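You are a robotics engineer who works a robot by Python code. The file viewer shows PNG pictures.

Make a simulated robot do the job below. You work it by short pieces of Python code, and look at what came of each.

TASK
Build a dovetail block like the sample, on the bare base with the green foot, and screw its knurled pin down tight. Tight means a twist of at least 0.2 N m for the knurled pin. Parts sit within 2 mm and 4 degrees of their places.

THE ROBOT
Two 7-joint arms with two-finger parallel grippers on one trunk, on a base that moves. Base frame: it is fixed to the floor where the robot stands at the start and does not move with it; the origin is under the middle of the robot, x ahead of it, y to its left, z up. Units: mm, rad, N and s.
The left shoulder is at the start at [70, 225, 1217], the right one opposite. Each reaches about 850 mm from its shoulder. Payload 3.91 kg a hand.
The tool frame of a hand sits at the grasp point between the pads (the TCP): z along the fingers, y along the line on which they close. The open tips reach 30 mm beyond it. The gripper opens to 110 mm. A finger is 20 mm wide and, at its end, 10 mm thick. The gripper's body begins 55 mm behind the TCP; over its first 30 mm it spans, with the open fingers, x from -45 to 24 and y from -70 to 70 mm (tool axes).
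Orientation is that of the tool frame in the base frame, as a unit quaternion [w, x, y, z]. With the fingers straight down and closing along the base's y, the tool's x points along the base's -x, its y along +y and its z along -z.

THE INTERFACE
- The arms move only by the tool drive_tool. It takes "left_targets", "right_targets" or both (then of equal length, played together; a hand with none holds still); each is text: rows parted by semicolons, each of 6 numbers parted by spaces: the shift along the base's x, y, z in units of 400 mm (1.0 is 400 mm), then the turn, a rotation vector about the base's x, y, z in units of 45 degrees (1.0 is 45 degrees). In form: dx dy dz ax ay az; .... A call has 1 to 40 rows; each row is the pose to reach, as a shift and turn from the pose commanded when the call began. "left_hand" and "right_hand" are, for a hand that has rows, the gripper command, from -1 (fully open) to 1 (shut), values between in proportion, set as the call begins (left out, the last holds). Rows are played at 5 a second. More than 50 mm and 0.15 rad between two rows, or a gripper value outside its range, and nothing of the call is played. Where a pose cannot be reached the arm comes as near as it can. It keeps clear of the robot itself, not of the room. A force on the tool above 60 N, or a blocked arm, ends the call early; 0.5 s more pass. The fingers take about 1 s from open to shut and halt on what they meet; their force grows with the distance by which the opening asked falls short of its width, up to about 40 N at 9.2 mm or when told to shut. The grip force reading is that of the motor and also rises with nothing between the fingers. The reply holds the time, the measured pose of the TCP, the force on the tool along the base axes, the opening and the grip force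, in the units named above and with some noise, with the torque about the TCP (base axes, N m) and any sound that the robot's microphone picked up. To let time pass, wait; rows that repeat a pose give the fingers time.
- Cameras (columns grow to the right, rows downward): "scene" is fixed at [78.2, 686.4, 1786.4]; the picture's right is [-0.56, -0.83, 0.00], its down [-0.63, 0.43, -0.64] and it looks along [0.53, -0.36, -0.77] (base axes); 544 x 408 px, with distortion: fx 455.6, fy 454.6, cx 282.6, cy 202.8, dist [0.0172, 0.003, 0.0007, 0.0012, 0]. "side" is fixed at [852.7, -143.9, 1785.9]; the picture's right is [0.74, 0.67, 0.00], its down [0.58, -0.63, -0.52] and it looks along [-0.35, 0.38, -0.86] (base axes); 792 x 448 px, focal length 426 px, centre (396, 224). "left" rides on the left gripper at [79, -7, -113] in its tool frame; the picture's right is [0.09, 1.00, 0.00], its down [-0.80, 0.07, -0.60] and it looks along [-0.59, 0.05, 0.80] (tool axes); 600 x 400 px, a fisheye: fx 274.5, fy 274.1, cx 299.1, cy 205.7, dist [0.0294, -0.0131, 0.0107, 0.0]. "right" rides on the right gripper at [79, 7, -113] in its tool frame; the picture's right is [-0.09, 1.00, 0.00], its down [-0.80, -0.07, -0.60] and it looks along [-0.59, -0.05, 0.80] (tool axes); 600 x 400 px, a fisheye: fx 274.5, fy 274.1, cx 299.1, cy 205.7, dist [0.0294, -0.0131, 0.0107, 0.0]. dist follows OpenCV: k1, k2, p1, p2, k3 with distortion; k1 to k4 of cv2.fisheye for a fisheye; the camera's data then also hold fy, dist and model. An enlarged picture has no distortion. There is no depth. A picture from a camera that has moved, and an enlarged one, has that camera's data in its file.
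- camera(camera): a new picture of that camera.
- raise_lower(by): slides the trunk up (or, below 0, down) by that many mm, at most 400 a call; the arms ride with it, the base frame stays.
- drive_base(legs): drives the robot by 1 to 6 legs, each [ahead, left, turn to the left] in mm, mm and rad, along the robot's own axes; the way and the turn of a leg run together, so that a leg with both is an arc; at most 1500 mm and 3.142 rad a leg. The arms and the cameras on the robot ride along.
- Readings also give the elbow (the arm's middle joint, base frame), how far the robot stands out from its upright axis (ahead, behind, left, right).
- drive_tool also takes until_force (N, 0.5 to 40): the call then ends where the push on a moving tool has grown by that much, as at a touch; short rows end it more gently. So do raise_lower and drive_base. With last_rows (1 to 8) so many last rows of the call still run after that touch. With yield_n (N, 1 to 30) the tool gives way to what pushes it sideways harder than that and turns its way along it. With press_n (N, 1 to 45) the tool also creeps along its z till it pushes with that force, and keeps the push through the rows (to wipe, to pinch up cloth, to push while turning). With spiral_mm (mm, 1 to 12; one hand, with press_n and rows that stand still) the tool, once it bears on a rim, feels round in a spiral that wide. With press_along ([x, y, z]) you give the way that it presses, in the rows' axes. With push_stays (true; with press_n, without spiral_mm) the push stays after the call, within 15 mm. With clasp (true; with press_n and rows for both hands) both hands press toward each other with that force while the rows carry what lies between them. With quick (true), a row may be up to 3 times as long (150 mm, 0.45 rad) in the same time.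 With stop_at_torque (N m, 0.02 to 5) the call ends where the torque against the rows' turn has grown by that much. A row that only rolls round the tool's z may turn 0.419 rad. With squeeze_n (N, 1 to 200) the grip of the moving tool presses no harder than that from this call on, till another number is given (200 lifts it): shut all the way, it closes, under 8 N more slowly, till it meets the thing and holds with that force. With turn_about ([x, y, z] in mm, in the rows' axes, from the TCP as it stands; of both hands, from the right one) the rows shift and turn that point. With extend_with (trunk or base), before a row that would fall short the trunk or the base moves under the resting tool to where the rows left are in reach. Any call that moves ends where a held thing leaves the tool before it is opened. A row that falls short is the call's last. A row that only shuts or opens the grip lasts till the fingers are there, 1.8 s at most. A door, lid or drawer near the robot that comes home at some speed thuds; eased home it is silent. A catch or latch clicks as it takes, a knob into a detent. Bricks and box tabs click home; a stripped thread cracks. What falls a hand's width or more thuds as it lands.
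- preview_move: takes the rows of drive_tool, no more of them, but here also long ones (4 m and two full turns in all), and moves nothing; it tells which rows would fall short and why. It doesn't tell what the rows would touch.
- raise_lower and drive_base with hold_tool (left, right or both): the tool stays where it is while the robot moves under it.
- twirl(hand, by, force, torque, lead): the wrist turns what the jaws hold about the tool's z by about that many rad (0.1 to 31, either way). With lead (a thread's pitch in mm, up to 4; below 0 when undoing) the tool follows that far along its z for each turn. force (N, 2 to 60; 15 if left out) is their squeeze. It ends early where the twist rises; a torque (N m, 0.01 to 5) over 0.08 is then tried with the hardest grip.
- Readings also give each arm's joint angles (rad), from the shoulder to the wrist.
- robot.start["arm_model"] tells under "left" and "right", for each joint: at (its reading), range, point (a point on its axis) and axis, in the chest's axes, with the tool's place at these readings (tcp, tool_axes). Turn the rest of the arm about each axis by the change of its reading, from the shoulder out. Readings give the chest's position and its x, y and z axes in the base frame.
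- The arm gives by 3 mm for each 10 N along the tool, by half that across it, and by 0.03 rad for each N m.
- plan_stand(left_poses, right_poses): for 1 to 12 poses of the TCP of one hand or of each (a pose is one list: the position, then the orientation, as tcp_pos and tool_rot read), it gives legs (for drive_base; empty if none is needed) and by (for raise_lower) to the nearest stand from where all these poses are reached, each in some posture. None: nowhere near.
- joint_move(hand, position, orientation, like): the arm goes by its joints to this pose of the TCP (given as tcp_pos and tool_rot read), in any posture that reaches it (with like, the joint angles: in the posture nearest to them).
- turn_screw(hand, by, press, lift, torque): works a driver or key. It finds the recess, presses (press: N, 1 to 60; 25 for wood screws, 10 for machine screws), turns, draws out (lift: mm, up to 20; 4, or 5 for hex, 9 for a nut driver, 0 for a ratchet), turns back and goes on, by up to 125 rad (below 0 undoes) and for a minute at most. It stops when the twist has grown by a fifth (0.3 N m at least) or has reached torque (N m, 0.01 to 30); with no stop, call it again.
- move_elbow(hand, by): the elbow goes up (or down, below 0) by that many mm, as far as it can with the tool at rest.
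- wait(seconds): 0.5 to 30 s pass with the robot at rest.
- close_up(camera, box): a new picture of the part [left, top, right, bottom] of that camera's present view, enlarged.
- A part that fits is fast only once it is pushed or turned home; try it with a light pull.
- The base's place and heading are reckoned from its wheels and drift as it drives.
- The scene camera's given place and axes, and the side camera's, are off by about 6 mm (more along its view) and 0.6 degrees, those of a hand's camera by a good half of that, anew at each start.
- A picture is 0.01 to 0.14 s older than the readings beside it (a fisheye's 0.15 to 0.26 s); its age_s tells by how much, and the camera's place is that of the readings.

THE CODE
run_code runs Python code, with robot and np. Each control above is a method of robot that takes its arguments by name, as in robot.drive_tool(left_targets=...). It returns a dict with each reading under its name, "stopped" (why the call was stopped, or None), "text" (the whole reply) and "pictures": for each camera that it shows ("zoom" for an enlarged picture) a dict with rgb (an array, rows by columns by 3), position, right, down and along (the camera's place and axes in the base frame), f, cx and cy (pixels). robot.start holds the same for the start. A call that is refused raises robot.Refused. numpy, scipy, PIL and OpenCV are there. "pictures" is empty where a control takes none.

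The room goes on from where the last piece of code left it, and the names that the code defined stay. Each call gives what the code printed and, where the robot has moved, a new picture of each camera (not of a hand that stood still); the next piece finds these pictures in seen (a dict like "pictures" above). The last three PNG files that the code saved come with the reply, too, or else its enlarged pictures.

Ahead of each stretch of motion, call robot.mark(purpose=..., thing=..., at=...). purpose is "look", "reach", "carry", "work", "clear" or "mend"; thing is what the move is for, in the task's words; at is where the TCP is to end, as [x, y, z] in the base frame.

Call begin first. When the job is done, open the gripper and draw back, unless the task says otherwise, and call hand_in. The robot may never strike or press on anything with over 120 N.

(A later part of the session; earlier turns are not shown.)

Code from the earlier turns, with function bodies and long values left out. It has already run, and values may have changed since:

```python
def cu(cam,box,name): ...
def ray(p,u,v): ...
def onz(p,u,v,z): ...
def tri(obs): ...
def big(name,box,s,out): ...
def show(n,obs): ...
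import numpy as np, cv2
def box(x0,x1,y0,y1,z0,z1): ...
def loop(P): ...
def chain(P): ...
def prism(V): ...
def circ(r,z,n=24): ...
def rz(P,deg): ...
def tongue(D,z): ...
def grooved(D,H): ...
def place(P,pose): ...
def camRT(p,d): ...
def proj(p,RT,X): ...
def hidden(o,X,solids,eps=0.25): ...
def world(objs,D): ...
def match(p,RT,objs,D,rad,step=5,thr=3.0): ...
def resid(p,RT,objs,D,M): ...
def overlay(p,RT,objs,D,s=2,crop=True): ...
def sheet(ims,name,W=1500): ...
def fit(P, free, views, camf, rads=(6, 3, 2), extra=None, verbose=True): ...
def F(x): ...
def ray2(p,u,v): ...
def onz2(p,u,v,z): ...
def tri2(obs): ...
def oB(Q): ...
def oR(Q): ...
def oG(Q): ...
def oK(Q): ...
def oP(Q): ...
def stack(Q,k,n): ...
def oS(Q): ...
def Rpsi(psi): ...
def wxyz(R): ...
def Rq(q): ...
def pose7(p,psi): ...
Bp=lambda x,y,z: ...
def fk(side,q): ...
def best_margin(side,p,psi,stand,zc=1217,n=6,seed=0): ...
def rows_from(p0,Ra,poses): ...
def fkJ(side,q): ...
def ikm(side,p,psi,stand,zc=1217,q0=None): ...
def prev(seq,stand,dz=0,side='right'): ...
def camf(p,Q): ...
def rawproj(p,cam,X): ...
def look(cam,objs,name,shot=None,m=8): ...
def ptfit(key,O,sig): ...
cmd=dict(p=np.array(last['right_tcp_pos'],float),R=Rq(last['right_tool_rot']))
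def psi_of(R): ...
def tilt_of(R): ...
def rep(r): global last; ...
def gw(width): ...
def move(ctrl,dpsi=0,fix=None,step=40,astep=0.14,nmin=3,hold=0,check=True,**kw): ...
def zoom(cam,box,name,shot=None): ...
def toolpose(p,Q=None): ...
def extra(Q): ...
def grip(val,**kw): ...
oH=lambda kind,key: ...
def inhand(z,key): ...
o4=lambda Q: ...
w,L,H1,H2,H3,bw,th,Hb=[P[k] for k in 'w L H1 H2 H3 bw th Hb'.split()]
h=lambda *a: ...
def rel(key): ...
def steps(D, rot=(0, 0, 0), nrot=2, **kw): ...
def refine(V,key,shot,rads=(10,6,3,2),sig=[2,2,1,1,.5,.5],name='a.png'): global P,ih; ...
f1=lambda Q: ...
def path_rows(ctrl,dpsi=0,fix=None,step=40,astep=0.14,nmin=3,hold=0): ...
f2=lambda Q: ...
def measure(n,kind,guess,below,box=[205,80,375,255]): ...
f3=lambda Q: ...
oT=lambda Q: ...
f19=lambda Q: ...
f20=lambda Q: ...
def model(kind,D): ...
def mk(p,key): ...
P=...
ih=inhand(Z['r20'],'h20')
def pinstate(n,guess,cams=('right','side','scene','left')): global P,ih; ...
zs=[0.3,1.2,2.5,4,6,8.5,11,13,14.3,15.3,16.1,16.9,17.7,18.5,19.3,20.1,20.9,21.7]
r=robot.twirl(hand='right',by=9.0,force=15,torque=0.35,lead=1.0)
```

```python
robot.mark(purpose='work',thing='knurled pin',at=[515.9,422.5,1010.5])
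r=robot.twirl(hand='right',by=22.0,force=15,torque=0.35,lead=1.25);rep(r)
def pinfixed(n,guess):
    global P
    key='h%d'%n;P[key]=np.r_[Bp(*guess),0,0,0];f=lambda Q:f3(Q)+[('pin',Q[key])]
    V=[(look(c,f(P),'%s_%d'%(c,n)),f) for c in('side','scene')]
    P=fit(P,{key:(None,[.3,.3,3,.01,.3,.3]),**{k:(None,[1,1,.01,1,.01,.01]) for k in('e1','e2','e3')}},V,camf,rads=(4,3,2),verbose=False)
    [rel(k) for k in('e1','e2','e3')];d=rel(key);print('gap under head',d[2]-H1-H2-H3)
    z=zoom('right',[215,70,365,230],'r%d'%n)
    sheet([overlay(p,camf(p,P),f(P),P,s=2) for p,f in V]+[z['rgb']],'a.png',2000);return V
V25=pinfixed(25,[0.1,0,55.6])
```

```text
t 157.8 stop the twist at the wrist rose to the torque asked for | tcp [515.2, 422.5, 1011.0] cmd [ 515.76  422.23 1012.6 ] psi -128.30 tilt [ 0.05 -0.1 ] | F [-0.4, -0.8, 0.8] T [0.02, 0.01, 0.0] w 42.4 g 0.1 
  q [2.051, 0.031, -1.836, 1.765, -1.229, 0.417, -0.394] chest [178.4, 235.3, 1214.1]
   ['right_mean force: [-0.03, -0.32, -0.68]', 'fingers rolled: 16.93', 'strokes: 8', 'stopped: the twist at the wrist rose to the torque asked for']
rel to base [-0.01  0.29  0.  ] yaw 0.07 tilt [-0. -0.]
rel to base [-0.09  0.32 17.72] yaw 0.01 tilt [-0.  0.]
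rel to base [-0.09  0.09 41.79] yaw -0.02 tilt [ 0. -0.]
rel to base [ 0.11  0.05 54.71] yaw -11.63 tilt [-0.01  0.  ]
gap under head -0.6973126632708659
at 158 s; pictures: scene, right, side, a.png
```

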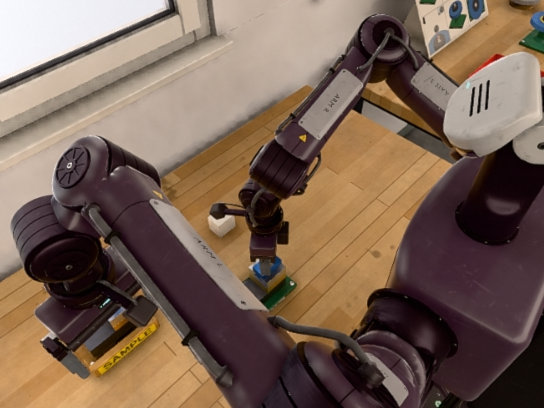

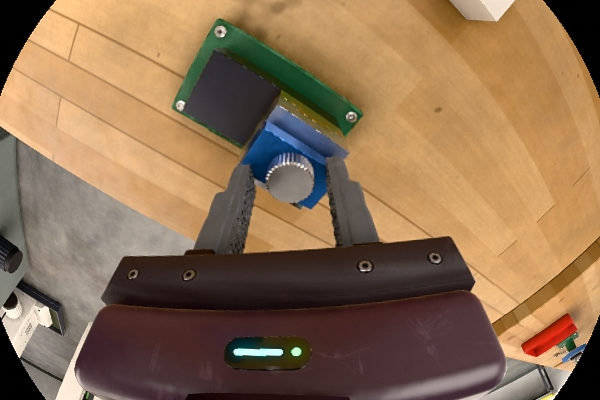

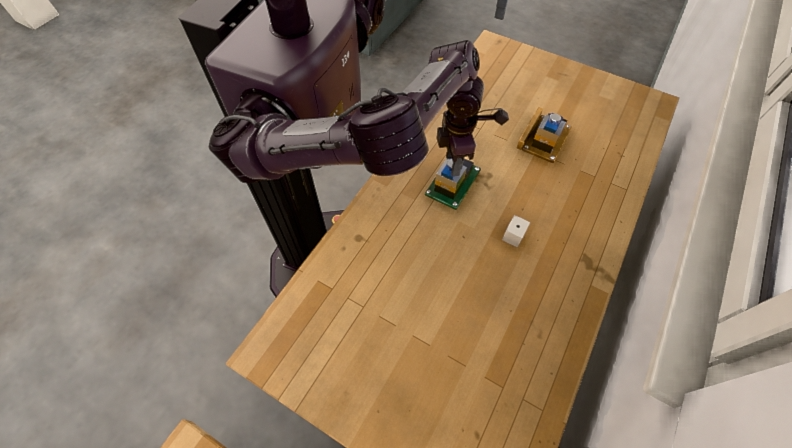

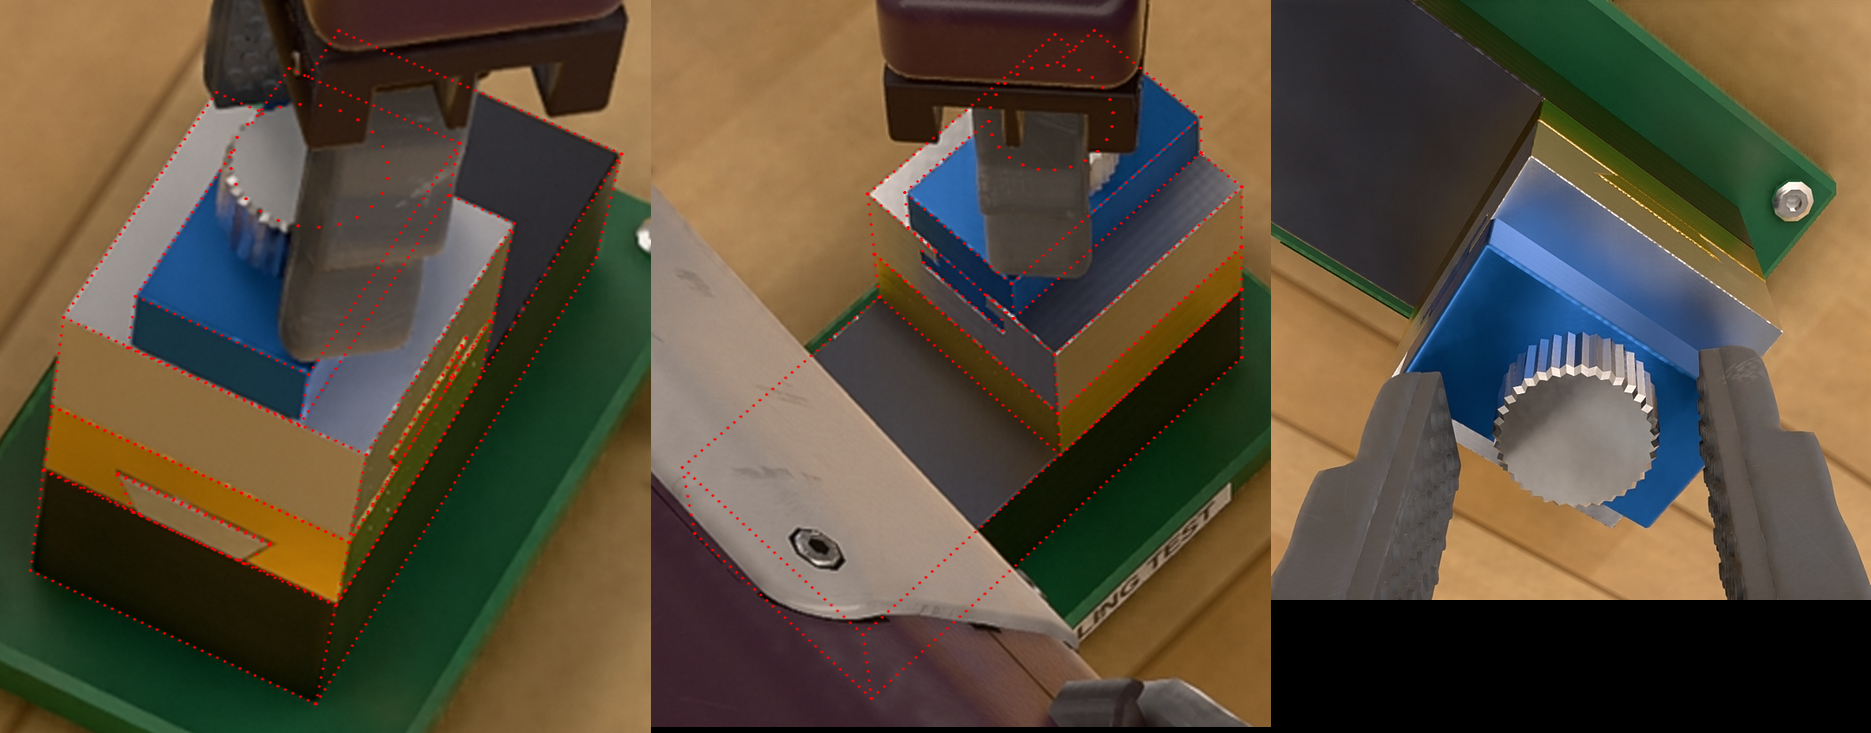

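```python
cmd['p']=np.array(r['right_tcp_pos'],float);cmd['R']=Rq(r['right_tool_rot'])
e=cmd['p']+[35,-110,105]
robot.mark(purpose='clear',thing='dovetail block',at=list(e))
r=move([cmd['p']+[0,0,60],cmd['p']+[0,0,105],e],right_hand=-1,step=32)
key='h26';P[key]=np.r_[Bp(0.1,0,55.4),0,0,0];f=lambda Q:f3(Q)+[('pin',Q['h26'])]
V=[(look(c,f(P),c+'_26','s26'+c if c in('left','right') else None),f) for c in('side','scene','left','right')]
fr={'s26left':(0,[2,2,2,.15,.15,.15]),'s26right':(0,[2,2,2,.15,.15,.15])}
P=fit(P,fr,V[2:],camf,rads=(12,8,5,3),verbose=False)
P=fit(P,{**fr,key:(None,[.5,.5,3,.01,.3,.3]),**{k:(None,[1,1,.01,1,.01,.01]) for k in('e1','e2','e3')}},V,camf,rads=(4,3,2),verbose=False)
[rel(k) for k in('e1','e2','e3')];d=rel(key);print('gap under head',d[2]-H1-H2-H3)
sheet([overlay(p,camf(p,P),f(P),P,s=2) for p,f in V],'a.png',2000)
sm=[look(c,oS(P),c+'_26s','s26'+c if c=='left' else None) for c in('side','left')]
sheet([V[0][0]['rgb'],sm[0]['rgb'],V[2][0]['rgb'],sm[1]['rgb']],'b.png',1600)
```

```text
t 159.9 stop None | tcp [552.3, 310.0, 1115.4] cmd [ 550.2  312.5 1116. ] psi -128.15 tilt [ 0.2  -0.16] | F [-0.5, 0.1, 1.0] T [0.02, 0.01, 0.03] w 109.6 g 0.1 
  q [2.442, 0.401, -1.937, 2.032, -1.203, 0.705, -0.524] chest [178.4, 234.8, 1214.9]
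   ["right joints allow a turn about the tool's z of: [3.491, -2.618]"]
rel to base [-0.01  0.28  0.  ] yaw 0.03 tilt [-0.  0.]
rel to base [-0.19  0.29 17.72] yaw 0.03 tilt [-0. -0.]
rel to base [-0.19  0.28 41.79] yaw 0.14 tilt [ 0. -0.]
rel to base [ 0.18 -0.22 55.19] yaw -11.63 tilt [-0. -0.]
gap under head -0.20986834697966295
at 160 s; pictures: scene, right, side, a.png, b.png
```

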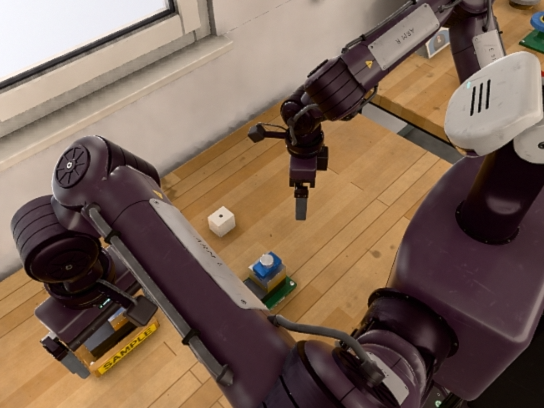

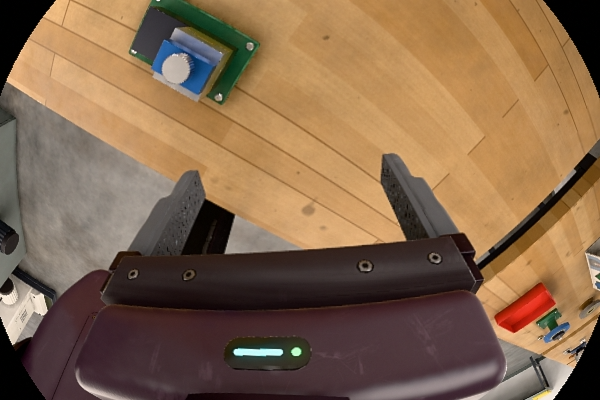

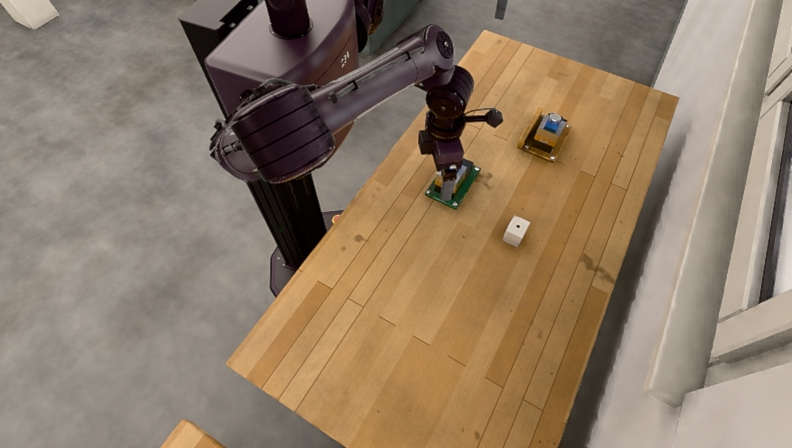

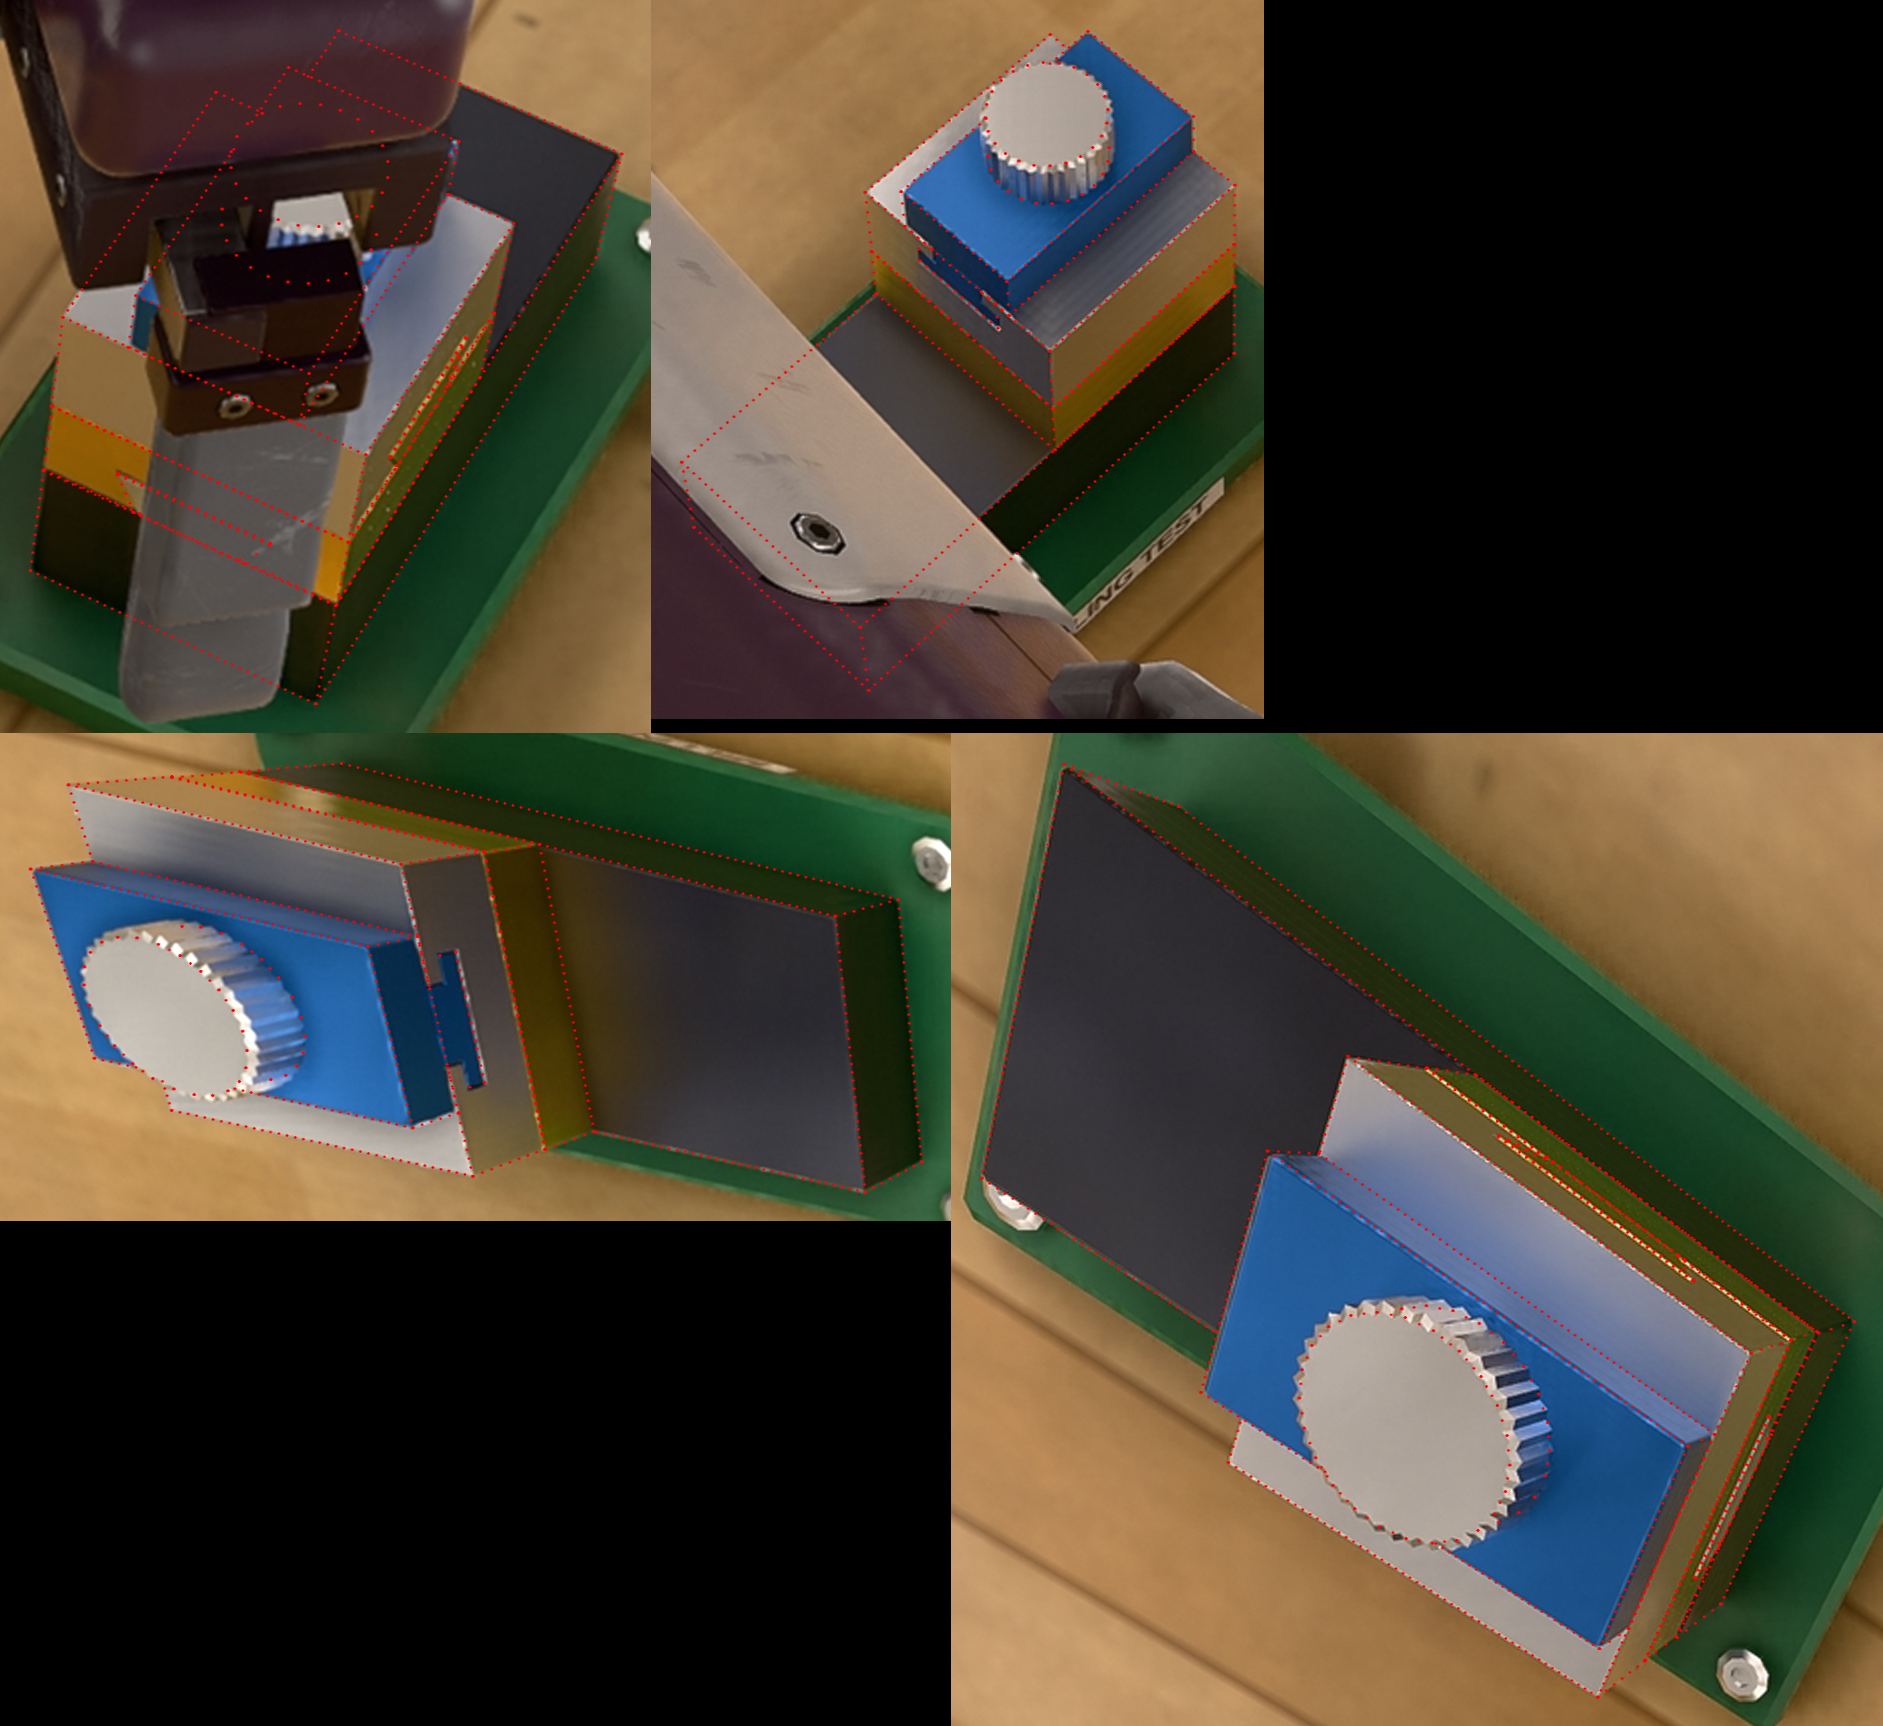

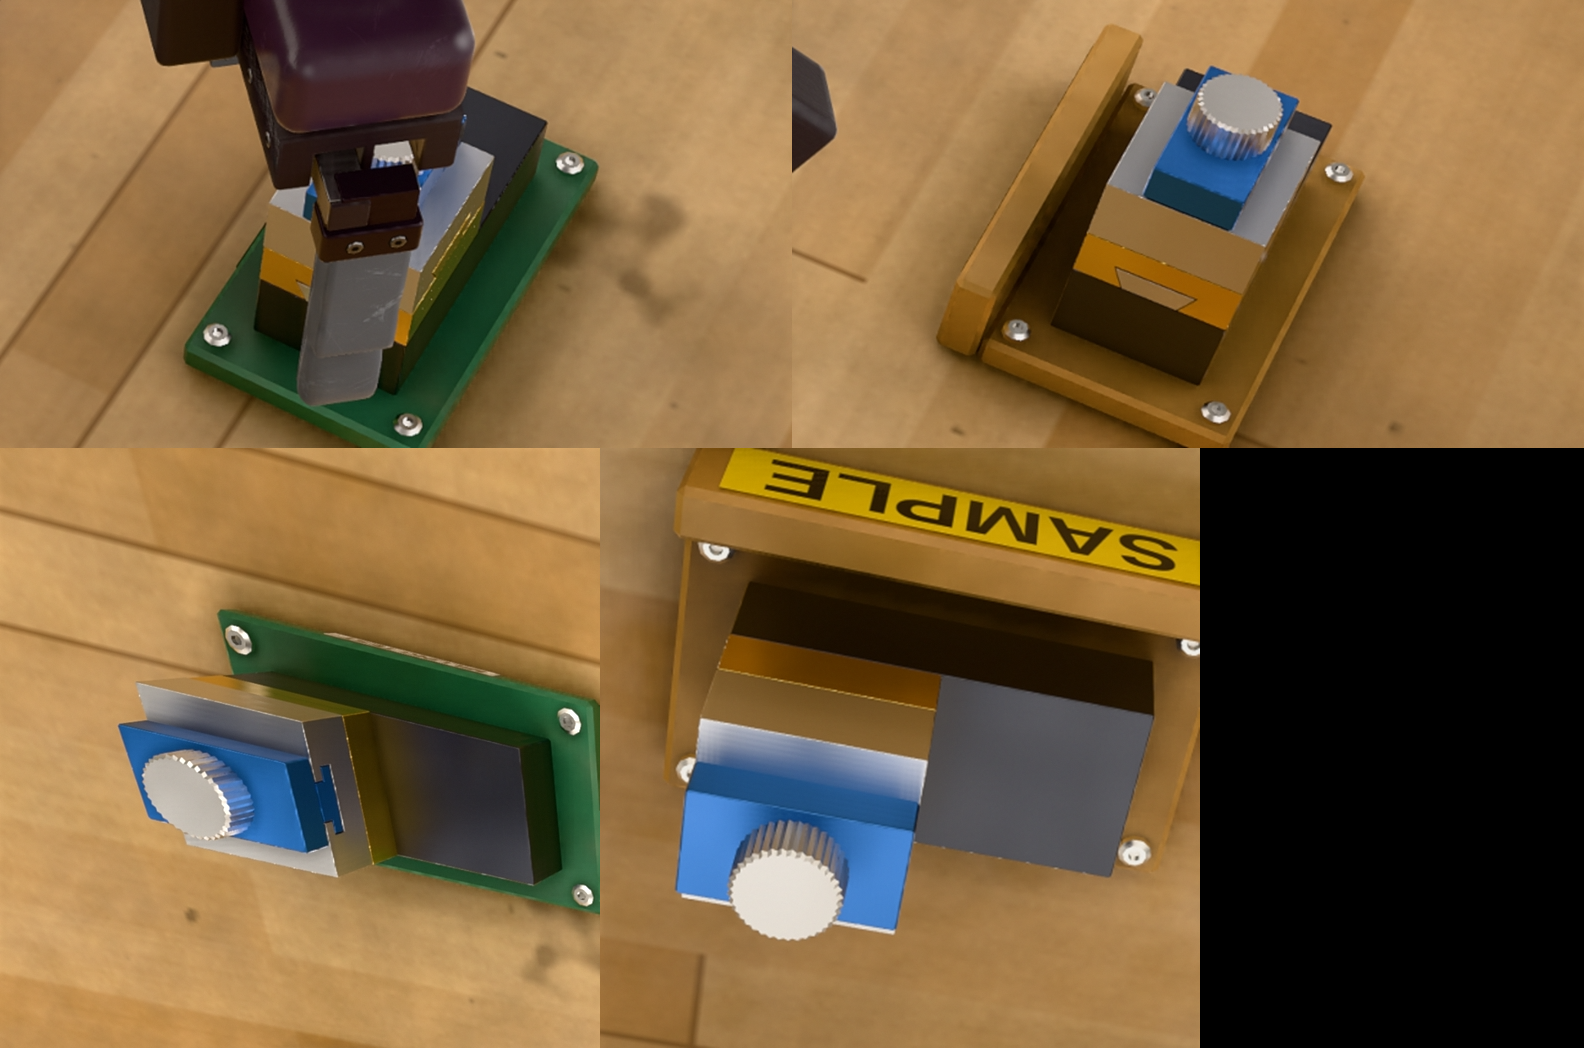

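Request:
hand_in()

```text
Handed in.
```

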